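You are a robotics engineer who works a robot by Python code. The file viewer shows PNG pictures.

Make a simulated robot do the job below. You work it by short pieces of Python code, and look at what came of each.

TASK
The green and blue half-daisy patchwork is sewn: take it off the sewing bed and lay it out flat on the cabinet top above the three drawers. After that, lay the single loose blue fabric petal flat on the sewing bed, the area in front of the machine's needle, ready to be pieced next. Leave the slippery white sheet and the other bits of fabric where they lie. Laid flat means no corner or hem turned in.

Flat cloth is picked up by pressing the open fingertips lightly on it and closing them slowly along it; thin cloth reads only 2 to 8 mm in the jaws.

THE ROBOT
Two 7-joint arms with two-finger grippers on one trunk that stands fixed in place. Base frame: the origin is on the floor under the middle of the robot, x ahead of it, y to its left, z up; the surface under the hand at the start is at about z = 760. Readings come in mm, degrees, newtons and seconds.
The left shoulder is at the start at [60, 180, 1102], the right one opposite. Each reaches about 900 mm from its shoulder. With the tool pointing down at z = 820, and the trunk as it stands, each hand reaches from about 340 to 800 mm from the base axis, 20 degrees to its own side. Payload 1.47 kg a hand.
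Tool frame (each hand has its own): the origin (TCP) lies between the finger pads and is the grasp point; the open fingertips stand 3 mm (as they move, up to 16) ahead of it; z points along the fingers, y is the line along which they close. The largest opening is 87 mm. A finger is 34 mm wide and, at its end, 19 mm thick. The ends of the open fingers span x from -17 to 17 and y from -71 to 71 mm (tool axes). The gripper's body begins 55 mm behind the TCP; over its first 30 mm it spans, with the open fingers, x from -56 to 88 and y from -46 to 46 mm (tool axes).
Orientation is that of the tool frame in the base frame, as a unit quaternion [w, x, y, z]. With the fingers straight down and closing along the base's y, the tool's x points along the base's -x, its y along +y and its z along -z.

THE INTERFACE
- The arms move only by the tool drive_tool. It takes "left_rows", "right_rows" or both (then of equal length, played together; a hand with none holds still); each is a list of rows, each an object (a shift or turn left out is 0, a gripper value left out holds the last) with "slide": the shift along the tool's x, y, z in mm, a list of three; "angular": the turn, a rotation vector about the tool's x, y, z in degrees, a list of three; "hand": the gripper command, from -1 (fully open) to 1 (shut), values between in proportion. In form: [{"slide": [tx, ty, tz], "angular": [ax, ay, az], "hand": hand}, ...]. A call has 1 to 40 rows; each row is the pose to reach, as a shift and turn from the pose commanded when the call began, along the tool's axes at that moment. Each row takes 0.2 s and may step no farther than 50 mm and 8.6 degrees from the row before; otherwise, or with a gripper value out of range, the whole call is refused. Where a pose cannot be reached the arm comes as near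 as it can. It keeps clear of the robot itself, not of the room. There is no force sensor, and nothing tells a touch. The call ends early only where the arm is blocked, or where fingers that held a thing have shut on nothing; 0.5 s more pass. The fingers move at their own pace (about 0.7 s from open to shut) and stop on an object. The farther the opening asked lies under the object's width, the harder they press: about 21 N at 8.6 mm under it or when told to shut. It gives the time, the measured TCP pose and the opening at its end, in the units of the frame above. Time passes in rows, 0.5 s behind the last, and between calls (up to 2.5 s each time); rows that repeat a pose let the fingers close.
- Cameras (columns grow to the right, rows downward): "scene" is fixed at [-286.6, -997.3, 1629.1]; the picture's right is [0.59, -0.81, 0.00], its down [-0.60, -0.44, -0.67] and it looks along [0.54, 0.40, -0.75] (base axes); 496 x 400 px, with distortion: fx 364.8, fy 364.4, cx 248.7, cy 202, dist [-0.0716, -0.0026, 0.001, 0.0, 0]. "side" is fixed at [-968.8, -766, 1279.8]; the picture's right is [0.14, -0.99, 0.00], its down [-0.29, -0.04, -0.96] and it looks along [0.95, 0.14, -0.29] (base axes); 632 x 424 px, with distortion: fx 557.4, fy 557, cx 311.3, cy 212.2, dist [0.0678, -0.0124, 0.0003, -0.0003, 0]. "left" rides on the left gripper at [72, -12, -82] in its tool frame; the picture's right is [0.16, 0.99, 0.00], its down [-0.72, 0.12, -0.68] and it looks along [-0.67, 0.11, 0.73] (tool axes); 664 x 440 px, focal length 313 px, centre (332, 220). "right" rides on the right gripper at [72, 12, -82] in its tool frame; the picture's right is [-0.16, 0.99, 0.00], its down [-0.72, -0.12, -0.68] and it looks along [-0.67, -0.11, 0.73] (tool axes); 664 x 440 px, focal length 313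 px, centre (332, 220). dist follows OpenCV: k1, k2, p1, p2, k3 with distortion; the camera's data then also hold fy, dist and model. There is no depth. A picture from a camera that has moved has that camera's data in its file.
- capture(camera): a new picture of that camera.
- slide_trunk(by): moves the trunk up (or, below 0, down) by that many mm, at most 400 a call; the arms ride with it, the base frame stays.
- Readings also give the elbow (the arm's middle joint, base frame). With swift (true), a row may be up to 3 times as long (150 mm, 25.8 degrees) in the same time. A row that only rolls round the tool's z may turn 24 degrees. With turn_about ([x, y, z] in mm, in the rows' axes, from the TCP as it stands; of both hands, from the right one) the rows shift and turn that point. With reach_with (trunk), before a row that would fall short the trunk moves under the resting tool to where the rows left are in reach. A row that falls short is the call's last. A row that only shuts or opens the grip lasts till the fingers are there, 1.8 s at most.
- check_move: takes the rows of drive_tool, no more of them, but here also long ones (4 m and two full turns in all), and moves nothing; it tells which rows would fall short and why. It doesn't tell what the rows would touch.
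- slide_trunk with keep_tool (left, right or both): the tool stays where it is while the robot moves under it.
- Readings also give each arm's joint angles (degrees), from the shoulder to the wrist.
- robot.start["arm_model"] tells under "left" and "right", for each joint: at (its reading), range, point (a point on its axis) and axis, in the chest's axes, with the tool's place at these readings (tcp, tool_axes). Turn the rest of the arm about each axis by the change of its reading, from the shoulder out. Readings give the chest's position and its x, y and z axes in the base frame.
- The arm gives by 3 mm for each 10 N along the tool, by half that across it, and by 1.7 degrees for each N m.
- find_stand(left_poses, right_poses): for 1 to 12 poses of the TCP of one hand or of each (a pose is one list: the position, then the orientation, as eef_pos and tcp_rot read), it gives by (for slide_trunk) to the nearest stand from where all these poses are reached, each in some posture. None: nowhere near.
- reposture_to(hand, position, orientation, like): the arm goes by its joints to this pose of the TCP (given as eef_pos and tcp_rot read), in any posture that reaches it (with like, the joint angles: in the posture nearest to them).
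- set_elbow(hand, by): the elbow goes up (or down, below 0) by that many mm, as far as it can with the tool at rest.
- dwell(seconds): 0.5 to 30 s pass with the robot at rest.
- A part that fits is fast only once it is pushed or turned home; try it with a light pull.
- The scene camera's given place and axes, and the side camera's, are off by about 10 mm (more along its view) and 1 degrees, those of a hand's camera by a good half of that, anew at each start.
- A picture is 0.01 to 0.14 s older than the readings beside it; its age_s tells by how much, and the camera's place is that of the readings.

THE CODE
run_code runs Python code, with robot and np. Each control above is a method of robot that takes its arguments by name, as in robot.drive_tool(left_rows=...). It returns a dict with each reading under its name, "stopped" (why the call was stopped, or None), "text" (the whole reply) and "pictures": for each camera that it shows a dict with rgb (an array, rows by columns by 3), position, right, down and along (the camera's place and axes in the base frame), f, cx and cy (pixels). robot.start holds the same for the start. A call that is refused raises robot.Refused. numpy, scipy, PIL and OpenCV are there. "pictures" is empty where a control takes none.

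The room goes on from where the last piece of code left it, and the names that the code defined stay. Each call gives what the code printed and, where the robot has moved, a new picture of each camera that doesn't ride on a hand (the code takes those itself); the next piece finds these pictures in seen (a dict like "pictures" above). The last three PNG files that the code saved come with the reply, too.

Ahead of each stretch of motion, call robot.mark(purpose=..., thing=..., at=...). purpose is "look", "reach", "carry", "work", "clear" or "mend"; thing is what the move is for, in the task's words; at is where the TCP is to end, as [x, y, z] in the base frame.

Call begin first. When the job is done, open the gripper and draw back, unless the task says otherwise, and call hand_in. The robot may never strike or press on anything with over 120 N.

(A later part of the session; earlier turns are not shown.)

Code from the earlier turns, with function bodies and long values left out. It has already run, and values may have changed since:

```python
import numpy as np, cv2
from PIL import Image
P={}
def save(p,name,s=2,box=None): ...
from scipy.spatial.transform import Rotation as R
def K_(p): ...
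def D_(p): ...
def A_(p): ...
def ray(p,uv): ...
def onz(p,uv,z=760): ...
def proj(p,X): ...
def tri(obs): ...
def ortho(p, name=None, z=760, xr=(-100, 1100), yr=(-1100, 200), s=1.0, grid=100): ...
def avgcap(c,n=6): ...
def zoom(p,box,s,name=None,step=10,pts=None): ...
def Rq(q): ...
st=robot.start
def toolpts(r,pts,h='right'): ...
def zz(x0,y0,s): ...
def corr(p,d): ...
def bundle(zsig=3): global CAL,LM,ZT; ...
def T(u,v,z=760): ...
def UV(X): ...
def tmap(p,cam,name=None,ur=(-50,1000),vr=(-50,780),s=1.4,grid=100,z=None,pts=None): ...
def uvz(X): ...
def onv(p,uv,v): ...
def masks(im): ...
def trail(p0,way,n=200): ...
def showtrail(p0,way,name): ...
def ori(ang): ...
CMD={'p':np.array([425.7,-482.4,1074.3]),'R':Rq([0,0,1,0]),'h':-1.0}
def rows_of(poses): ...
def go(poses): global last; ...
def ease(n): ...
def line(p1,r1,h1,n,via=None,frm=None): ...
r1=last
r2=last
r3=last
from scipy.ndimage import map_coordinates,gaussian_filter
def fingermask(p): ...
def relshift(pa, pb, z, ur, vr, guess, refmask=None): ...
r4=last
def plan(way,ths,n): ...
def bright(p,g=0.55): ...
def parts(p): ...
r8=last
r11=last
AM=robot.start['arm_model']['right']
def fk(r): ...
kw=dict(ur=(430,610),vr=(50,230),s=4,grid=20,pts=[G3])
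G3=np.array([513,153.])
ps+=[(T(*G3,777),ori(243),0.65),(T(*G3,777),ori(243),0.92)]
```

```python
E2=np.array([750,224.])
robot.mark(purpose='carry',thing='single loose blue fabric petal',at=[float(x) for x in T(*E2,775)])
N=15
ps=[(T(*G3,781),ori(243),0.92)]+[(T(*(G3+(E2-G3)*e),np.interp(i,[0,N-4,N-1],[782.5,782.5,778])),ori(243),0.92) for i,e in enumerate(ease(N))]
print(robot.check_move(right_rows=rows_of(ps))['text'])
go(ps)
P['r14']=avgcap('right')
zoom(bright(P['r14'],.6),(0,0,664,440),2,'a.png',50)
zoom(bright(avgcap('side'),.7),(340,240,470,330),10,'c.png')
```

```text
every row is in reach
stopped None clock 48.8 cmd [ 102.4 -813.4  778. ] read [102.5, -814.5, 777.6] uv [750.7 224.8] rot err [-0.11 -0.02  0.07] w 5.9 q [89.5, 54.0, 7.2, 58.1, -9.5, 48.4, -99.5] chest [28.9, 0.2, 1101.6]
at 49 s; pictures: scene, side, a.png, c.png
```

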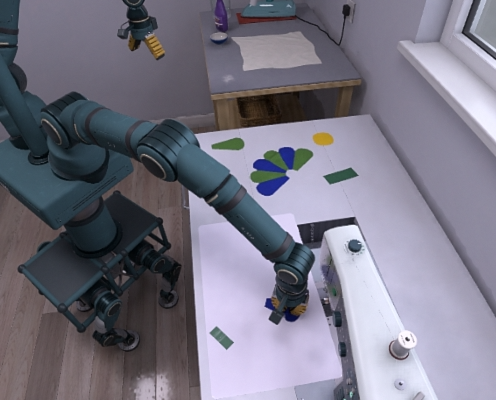

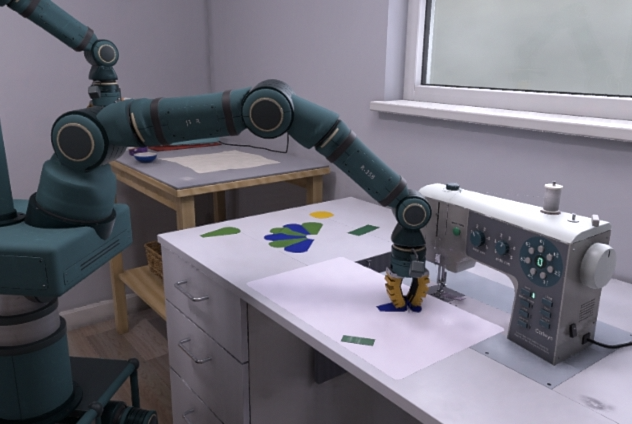

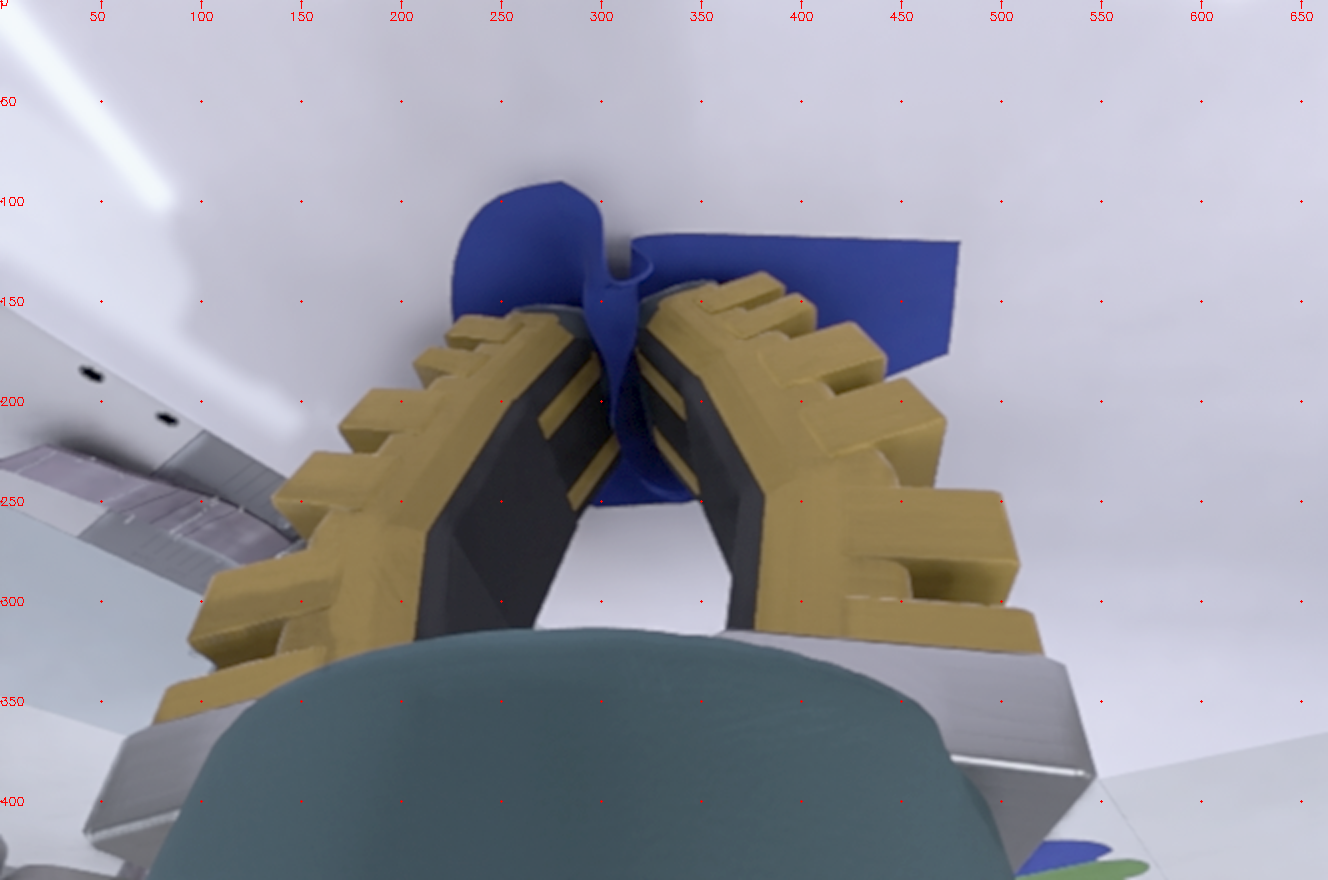

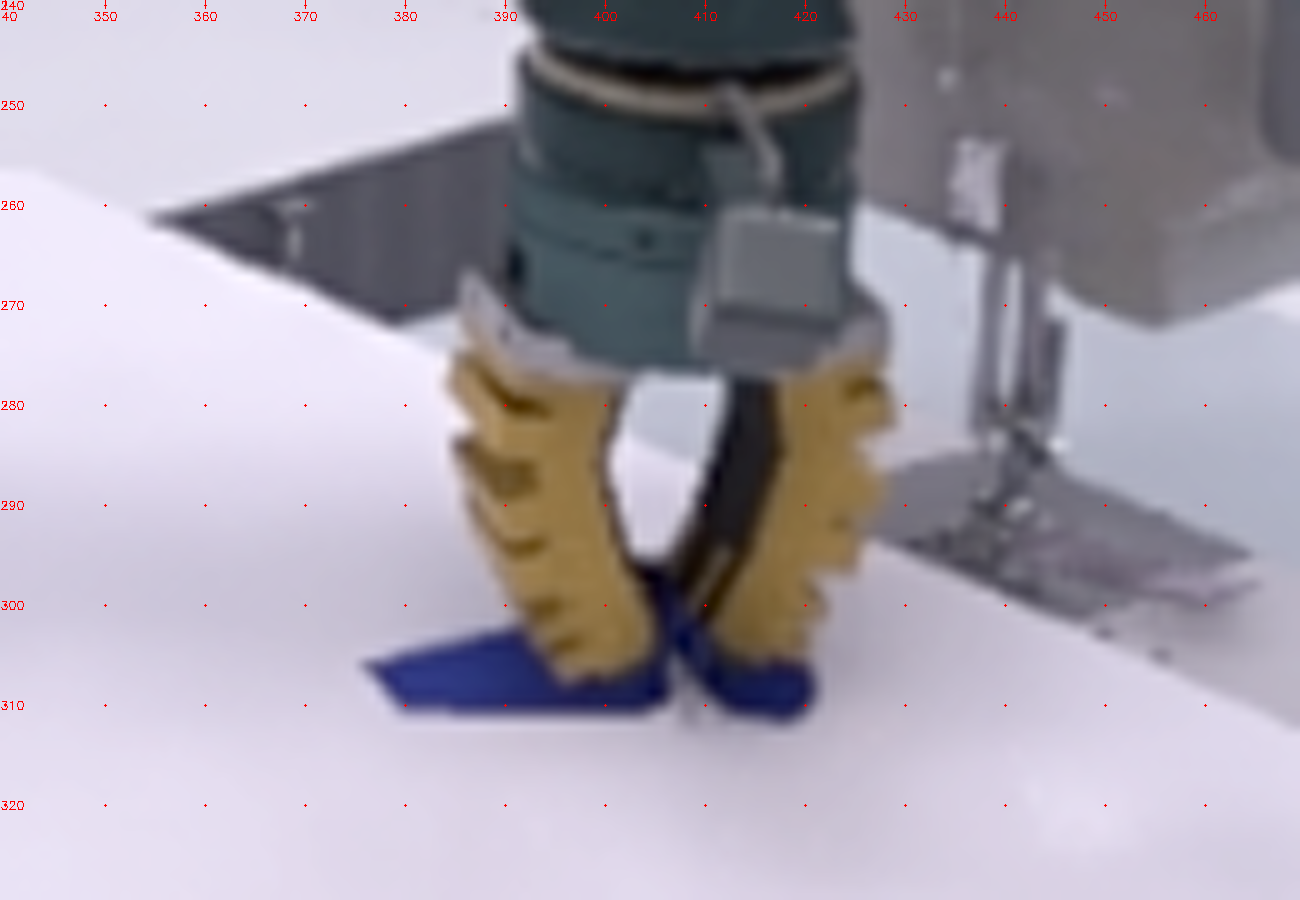

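```python
robot.mark(purpose='work',thing='single loose blue fabric petal',at=[float(x) for x in T(*E2,774.5)])
ps=[(T(*E2,775.5),ori(243),0.92),(T(*E2,774),ori(243),0.92)]+[(T(*E2,774.3),ori(243),h) for h in (0.7,0.52,0.35,0.2,0.05)]
go(ps)
P['r15']=avgcap('right')
zoom(bright(P['r15'],.6),(0,0,664,440),2,'a.png',50)
zoom(bright(avgcap('side'),.7),(340,240,470,330),10,'c.png')
```

```text
stopped None clock 51.1 cmd [ 102.4 -813.4  774.3] read [103.7, -815.1, 777.0] uv [750.3 226.1] rot err [0.34 0.05 0.07] w 43.7 q [89.5, 54.2, 7.1, 57.9, -9.5, 48.1, -99.5] chest [28.9, 0.5, 1101.6]
at 52 s; pictures: scene, side, a.png, c.png
```

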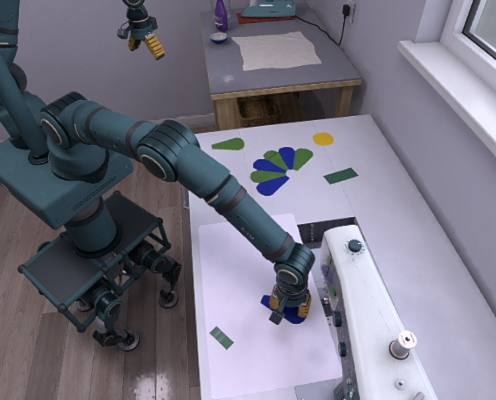

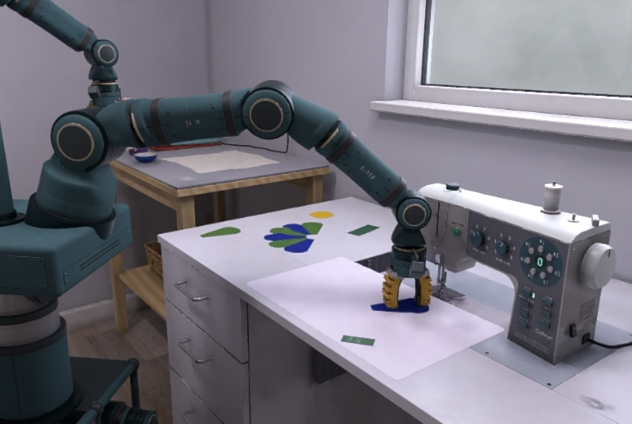

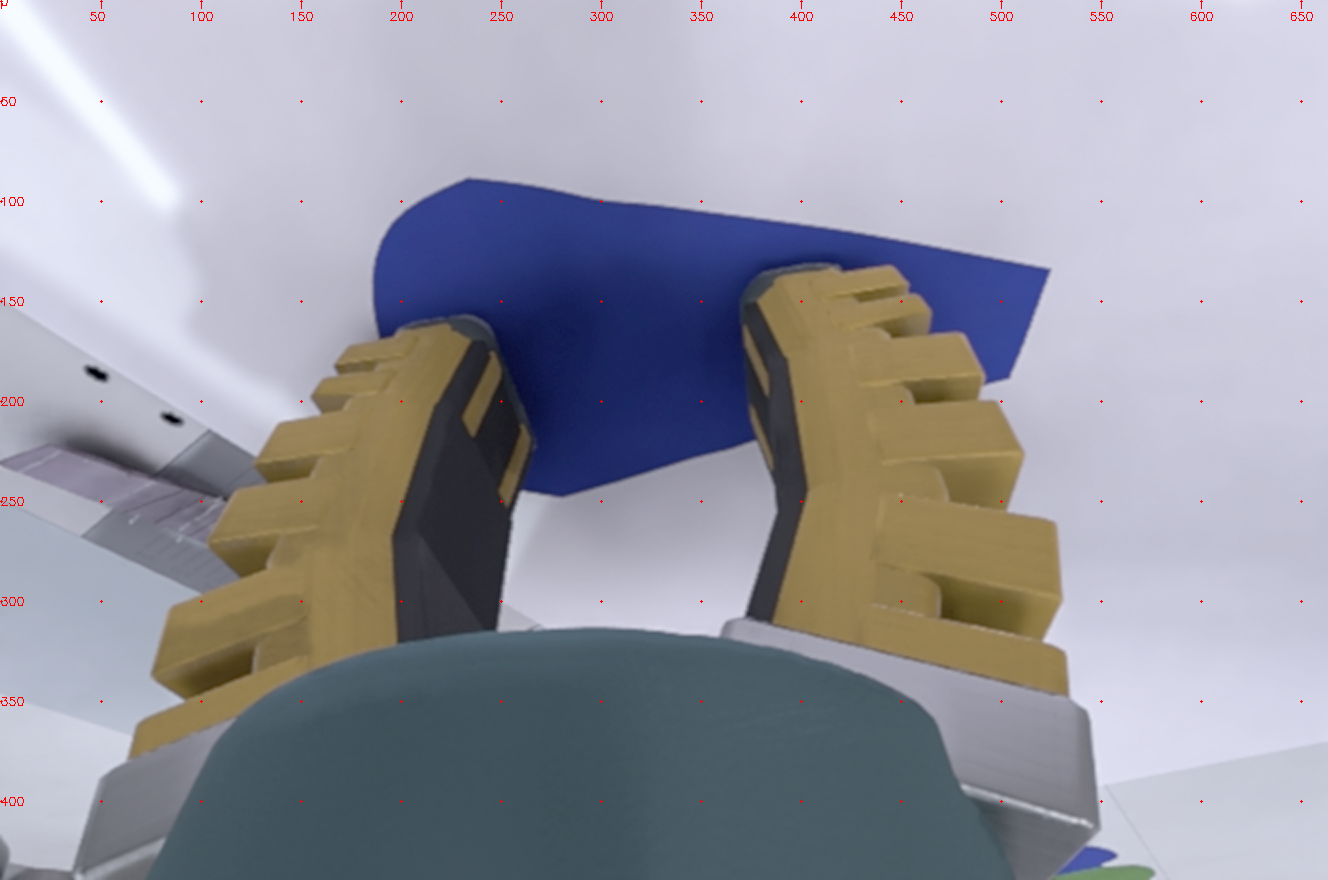

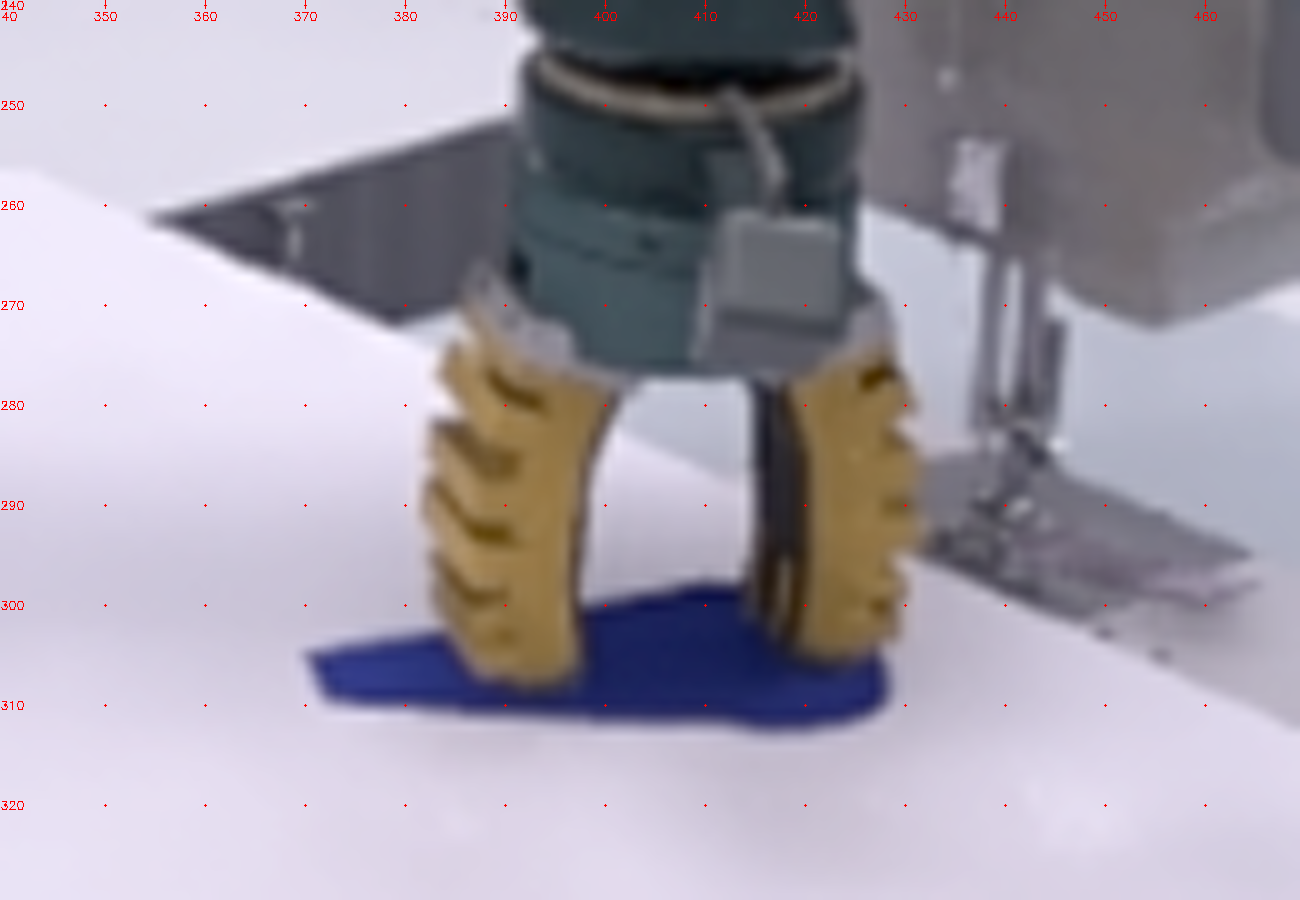

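```python
robot.mark(purpose='clear',thing='single loose blue fabric petal',at=[float(x) for x in T(560,110,980)])
ps=[(T(*E2,778),ori(243),0.05),(T(*E2,786),ori(243),0.05),(T(748,220,800),ori(243),0.05),(T(745,214,813),ori(243),0.05),(T(743,210,820),ori(243),0.05)]
go(ps)
P['r16']=avgcap('right')
zoom(bright(P['r16'],.6),(0,0,664,440),2,'a.png',50)
tmap(bright(P['r16'],.7),'right','b.png',ur=(640,860),vr=(130,370),s=4,grid=20,z=762)
zoom(bright(avgcap('side'),.7),(340,240,470,330),10,'c.png')
```

```text
stopped None clock 53.4 cmd [  97.3 -798.6  820. ] read [96.4, -797.8, 819.0] uv [743.1 208.8] rot err [0.34 0.05 0.07] w 43.7 q [90.5, 46.4, 7.4, 67.0, -9.1, 46.7, -99.5] chest [28.8, 0.3, 1101.6]
at 53 s; pictures: scene, side, a.png, b.png, c.png
```

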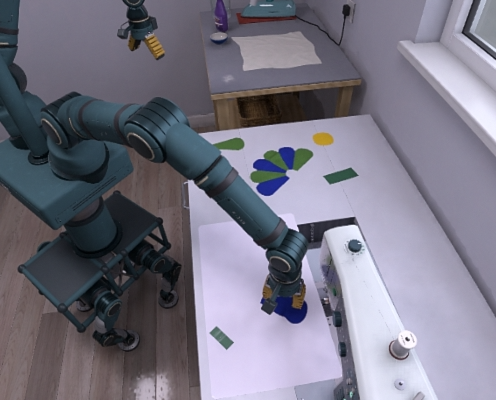

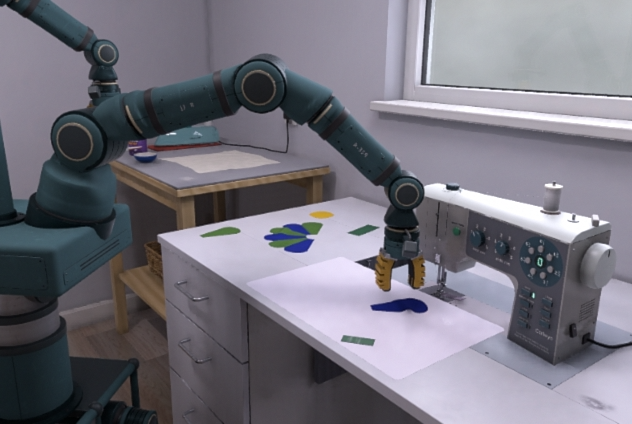

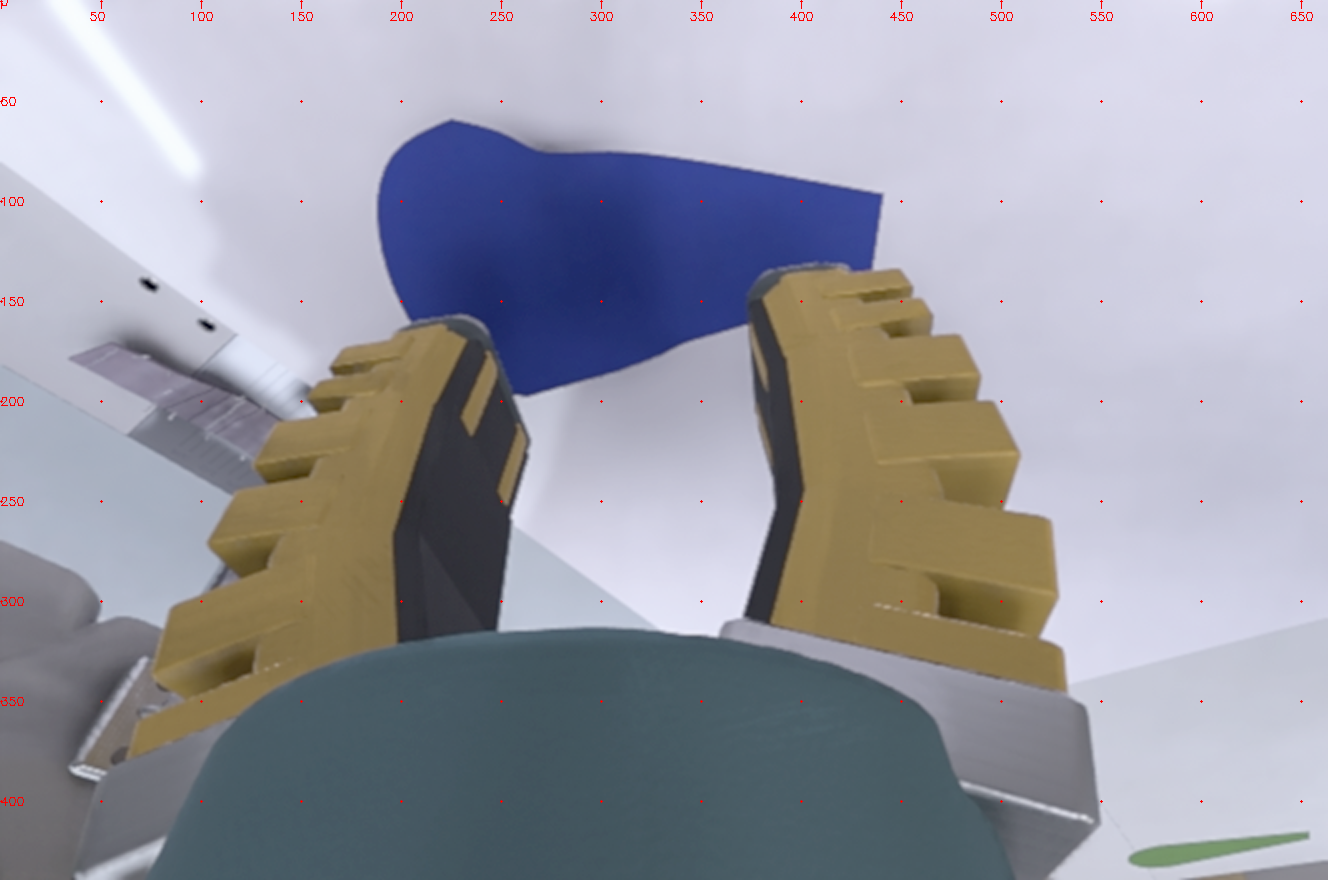

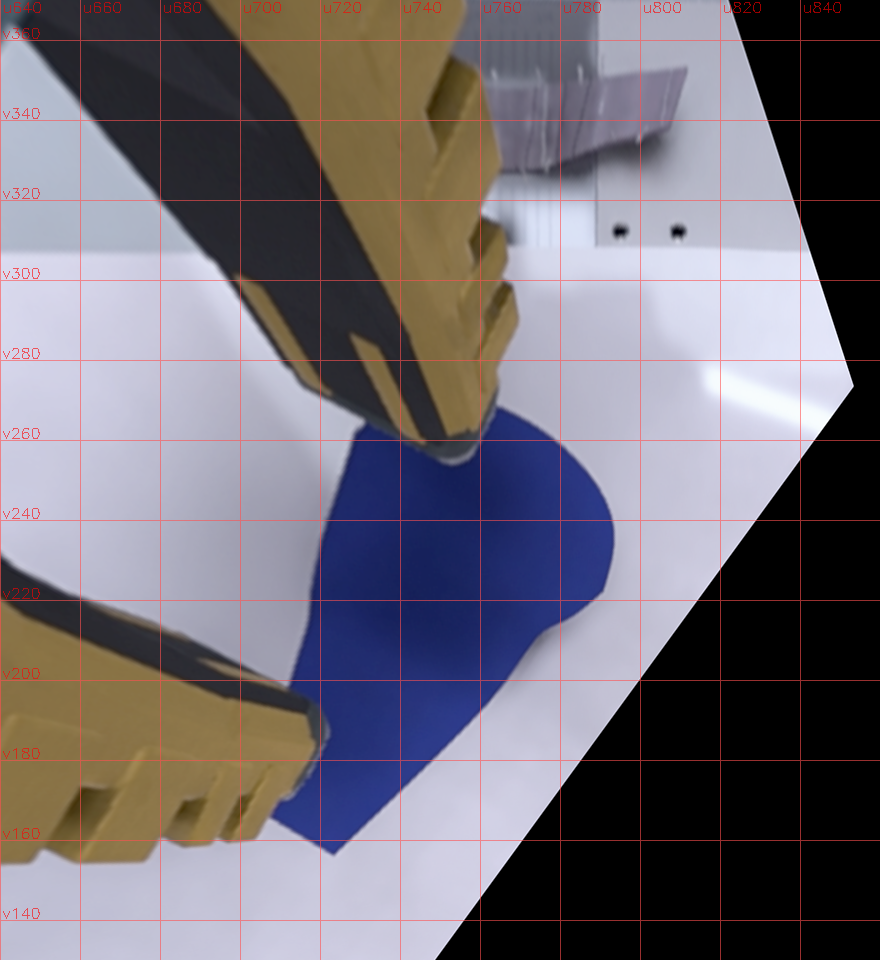

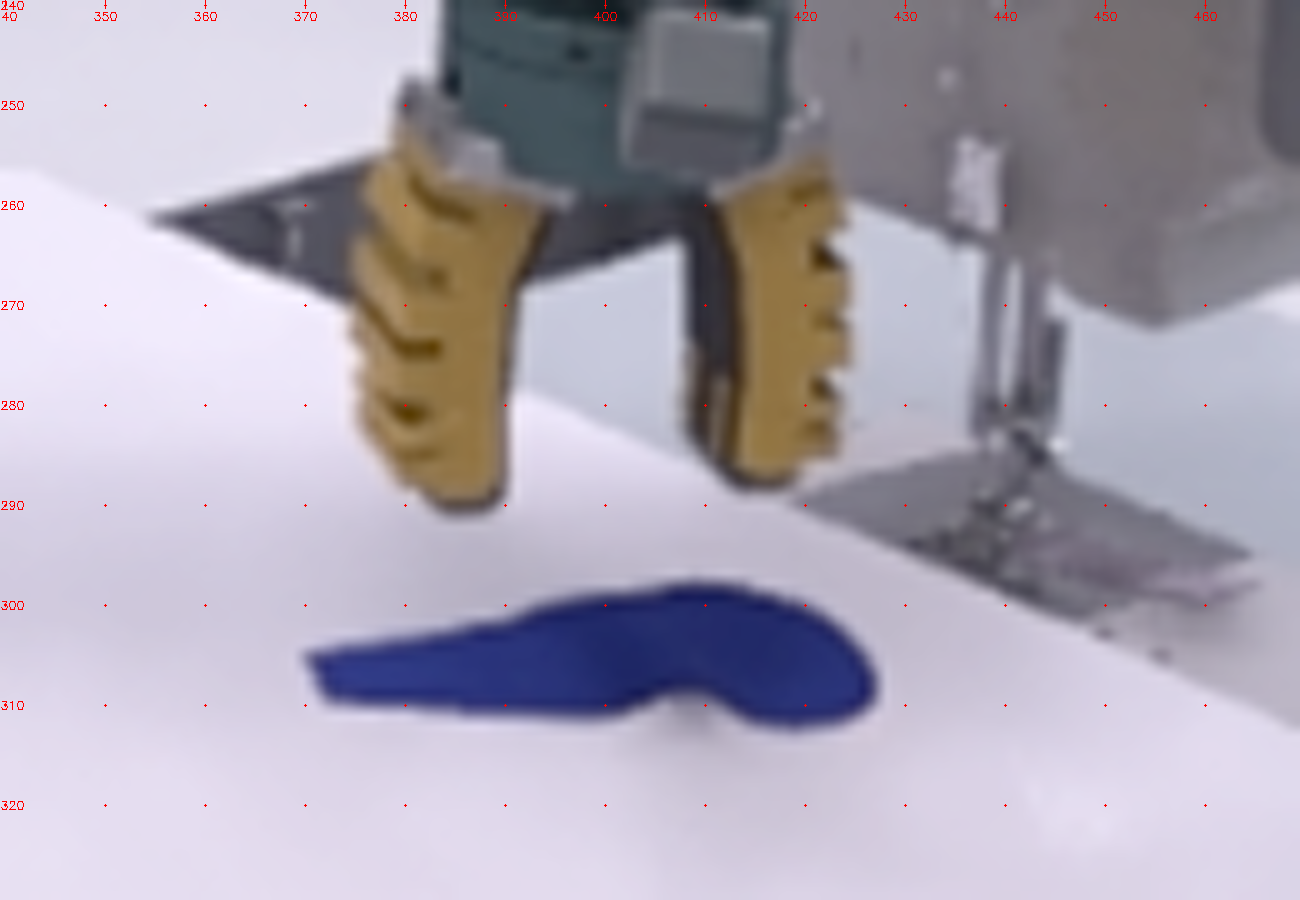

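```python
P['d16']=avgcap('side',8);P['r16b']=avgcap('right',8)
Image.fromarray(np.vstack([zoom(P['d7'],(255,216,330,256),14),zoom(P['d16'],(255,216,330,256),14)])).save('a.png')
def edge_profile(p,x0,x1,y0,y1,top=True):
    q=corr(p,CAL['right']);f=gaussian_filter(p['rgb'][...,0].astype(float),.7);pts=[]
    for x in range(x0,x1+1,4):
        g=np.diff(f[y0:y1,x])*(-1 if top else 1);k=np.argmax(g[2:-2])+2;w=g[k-2:k+3].clip(0);pts.append((x,y0+.5+(np.arange(k-2,k+3)*w).sum()/w.sum()))
    A,B=onz(q,[pts[0],pts[-1]],762);n=np.cross(B-A,[0,0,1]);d=ray(q,pts);t=((A-q['position'])@n)/(d@n);X=q['position']+d*t[:,None]
    return X
for k,x0,x1 in (('r16',226,438),('r16b',226,438)):
    X=edge_profile(P[k],x0,x1,50,110);print(k,(X[:,2]-762).round(1),uvz(X[np.argmax(X[:,2])]))
X=edge_profile(P['r15'],235,520,80,140);print((X[:,2]-762).round(1))
```

```text
r16 [ 0.   0.2  0.5  0.8  1.3  1.9  2.6  4.   5.6  7.1  8.3  8.9  9.1  8.3
  7.6  6.9  6.   5.1  4.2  3.3  2.5  1.9  1.5  0.9  0.4  0.2 -0.1 -0.2
 -0.5 -0.6 -0.7 -0.8 -0.8 -0.9 -0.9 -0.9 -0.9 -1.  -0.9 -0.8 -0.9 -0.7
 -0.7 -0.7 -0.6 -0.5 -0.4 -0.4 -0.3 -0.3 -0.1 -0.2 -0.1  0. ] [776. 207. 771.]
r16b [ 0.   0.2  0.4  0.8  1.3  1.8  2.6  3.9  5.5  7.   8.3  8.8  9.1  8.3
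  7.6  6.9  6.   5.1  4.2  3.3  2.5  1.9  1.5  0.9  0.4  0.2 -0.1 -0.2
 -0.6 -0.6 -0.7 -0.8 -0.8 -0.9 -0.9 -0.9 -0.9 -1.  -0.9 -0.8 -0.9 -0.7
 -0.7 -0.7 -0.6 -0.5 -0.5 -0.4 -0.3 -0.3 -0.2 -0.2 -0.1  0. ] [776. 207. 771.]
[ 0.  -0.2 -0.4 -0.5 -0.7 -0.7 -0.9 -0.8 -0.9 -0.8 -0.7 -0.5 -0.2 -0.
  0.3  0.4  0.4  0.5  0.3  0.1 -0.1 -0.4 -0.6 -0.8 -0.9 -1.  -1.  -1.1
 -1.1 -1.3 -1.3 -1.4 -1.4 -1.6 -1.6 -1.8 -1.8 -2.  -2.  -2.1 -2.2 -2.3
 -2.2 -2.3 -2.4 -2.4 -2.5 -2.4 -2.4 -2.4 -2.3 -2.2 -2.2 -2.1 -2.  -1.9
 -1.8 -1.7 -1.6 -1.4 -1.3 -1.2 -1.1 -1.  -0.8 -0.8 -0.6 -0.5 -0.3 -0.3
 -0.1  0. ]
at 53 s; pictures: a.png
```

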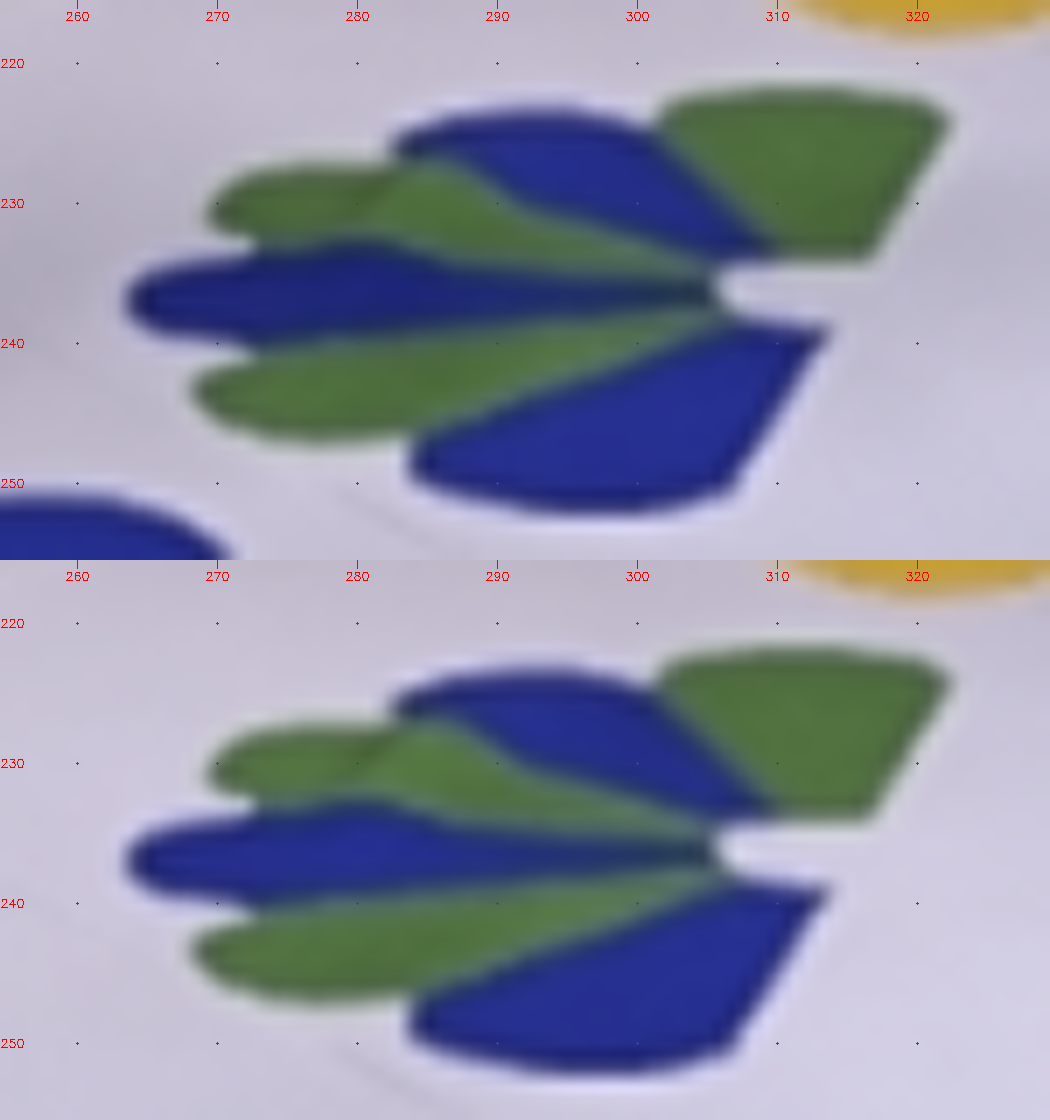

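```python
d3=np.array([np.cos(np.radians(243)),np.sin(np.radians(243))])
Q=np.array([767,213.])+27*d3
robot.mark(purpose='mend',thing='single loose blue fabric petal',at=[float(x) for x in T(*Q,773)])
ps=line(T(*Q,773),ori(243),0.05,7,via=[T(*Q,805),T(*Q,780)])
ps+=[ps[-1]]*5
ps+=line(T(742,186,820),ori(243),0.05,5,via=[T(*Q,800)],frm=ps[-1])
go(ps)
P['r17']=avgcap('right');P['d17']=avgcap('side',8)
zoom(bright(P['r17'],.6),(0,0,664,440),2,'a.png',50)
tmap(bright(P['r17'],.7),'right','b.png',ur=(640,860),vr=(130,370),s=4,grid=20,z=762)
Image.fromarray(np.vstack([zoom(bright(P[k],.7),(360,285,445,320),15) for k in('d16','d17')])).save('c.png')
```

```text
stopped None clock 57.3 cmd [  81. -781.  820.] read [82.1, -780.4, 820.5] uv [740.8 186.4] rot err [0.23 0.04 0.07] w 43.7 q [92.3, 43.4, 7.6, 73.4, -8.8, 43.4, -100.6] chest [28.9, 0.3, 1101.6]
at 57 s; pictures: scene, side, a.png, b.png, c.png
```

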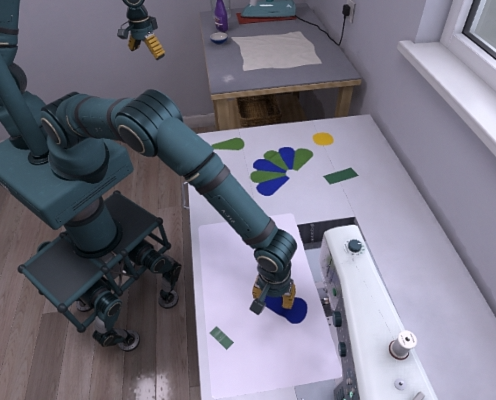

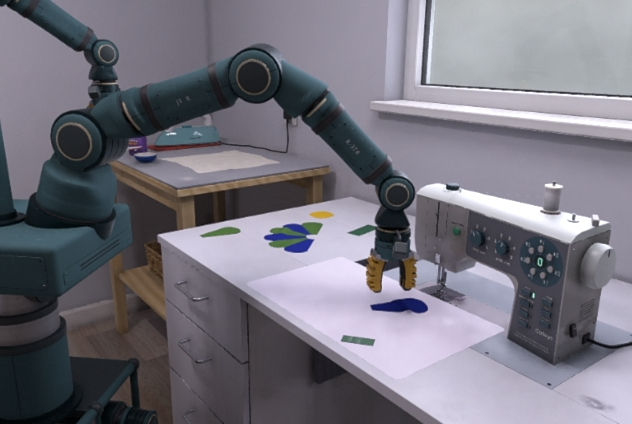

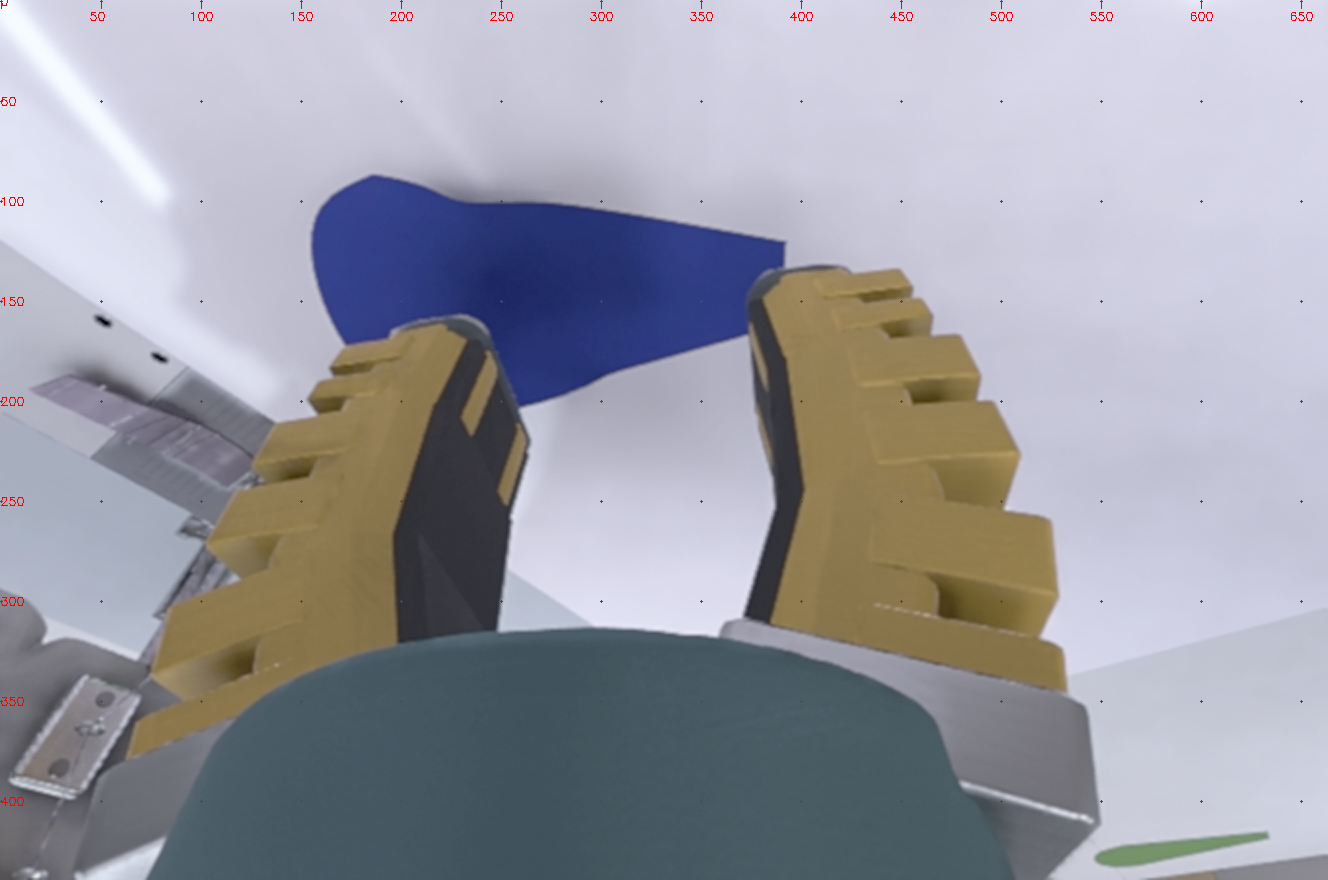

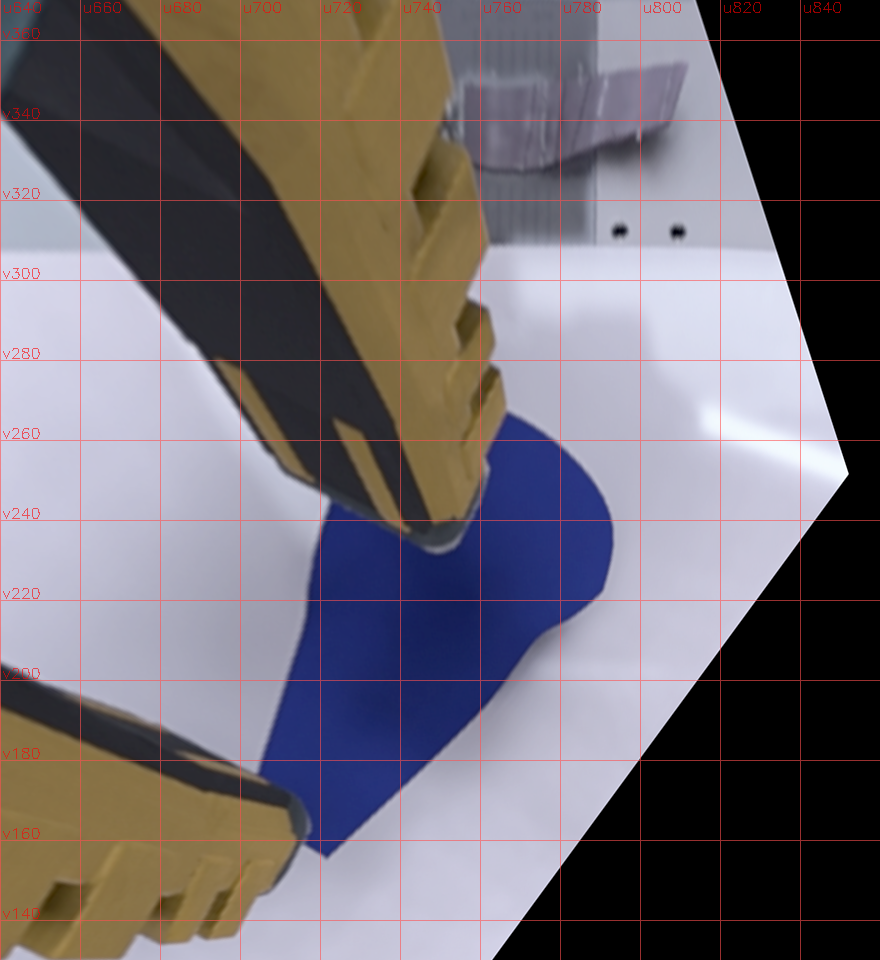

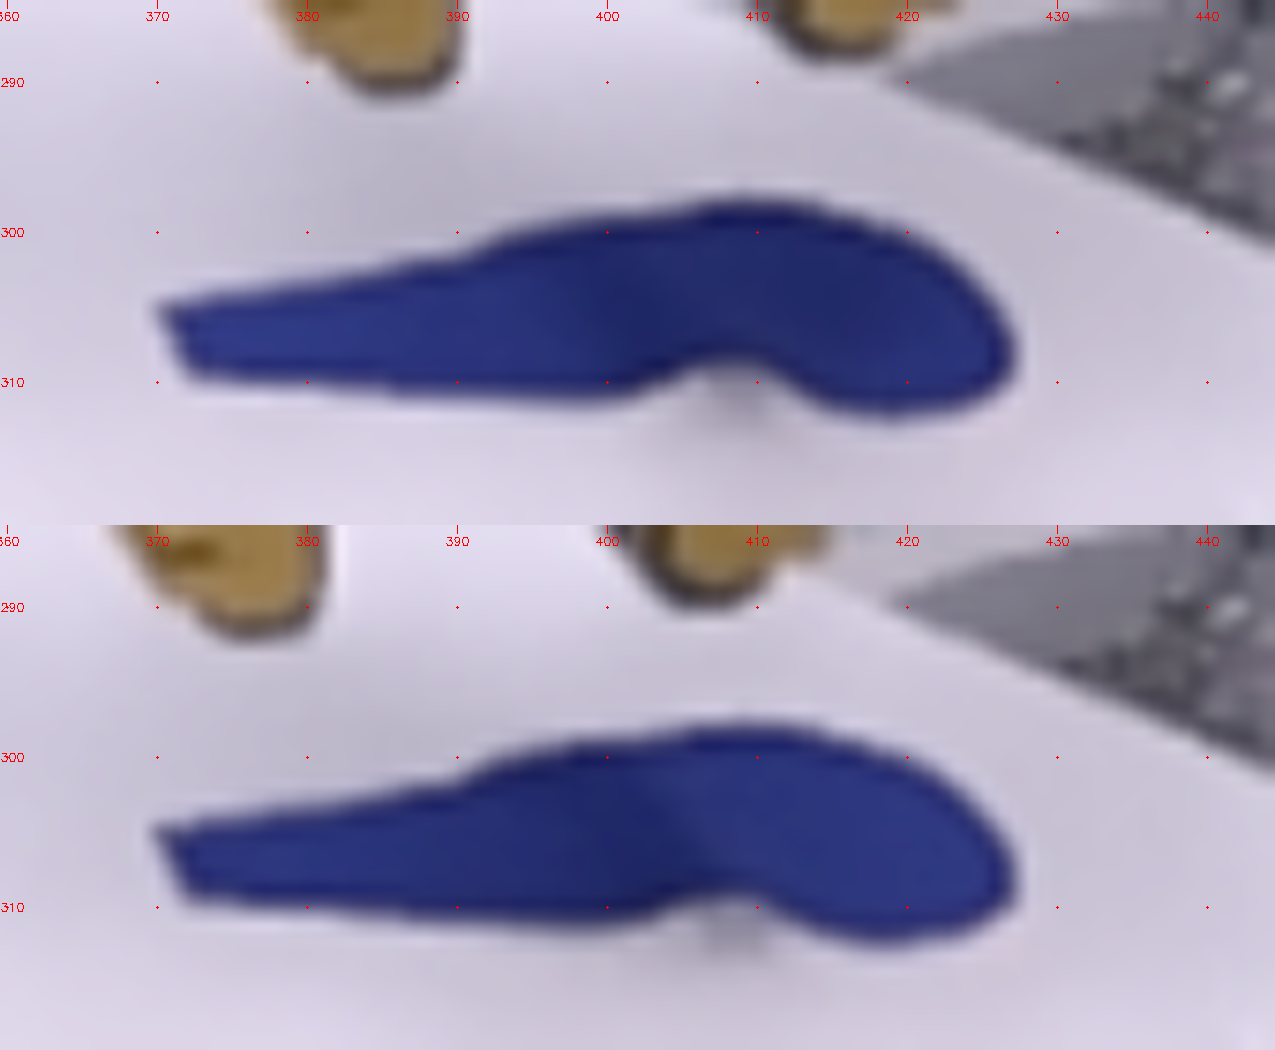

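```python
F=T(590,100,970)
robot.mark(purpose='clear',thing='single loose blue fabric petal',at=[float(x) for x in F])
go(line(F,ori(243),-1,10,via=[T(710,150,910)]))
P['sF']=avgcap('scene');P['dF']=avgcap('side')
parts(P['scene']);print();parts(P['sF'])
tmap(P['sF'],'scene','a.png');save(P['dF'],'b.png',3,(140,160,632,424))
Image.fromarray((np.abs(P['dF']['rgb'].astype(int)-P['side']['rgb'])*3).clip(0,255).astype(np.uint8)).resize((1264,848)).save('c.png')
```

```text
stopped None clock 59.7 cmd [ 126.5 -612.4  970. ] read [125.3, -608.6, 970.8] uv [588.1  96.4] rot err [0.23 0.04 0.18] w 86.3 q [88.4, 7.5, 8.8, 115.5, -7.4, 37.3, -92.9] chest [28.9, 0.1, 1101.6]
4339 [320.3 504.7] [291 450] [349 559]
4855 [119.3 503.9] [ 81 466] [157 542]
29665 [692.3 184.9] [610  46] [755 324]
5820 [ 88.3 159.4] [54 92] [123 211]
6034 [318.  116.1] [283  49] [354 168]
1016 [797.7  49. ] [772  26] [823  72]

4388 [320.3 504.6] [290 449] [349 560]
4851 [119.3 503.9] [ 81 466] [157 542]
18252 [205.3 335.8] [140 224] [268 443]
9452 [301.8 260.2] [244 205] [366 330]
5818 [746.5 218.4] [705 158] [793 270]
1615 [ 89.1 195.5] [ 55 181] [122 211]
4558 [403.4 165.3] [342 129] [460 198]
1023 [797.6  48.9] [772  26] [823  71]
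at 60 s; pictures: scene, side, a.png, b.png, c.png
```

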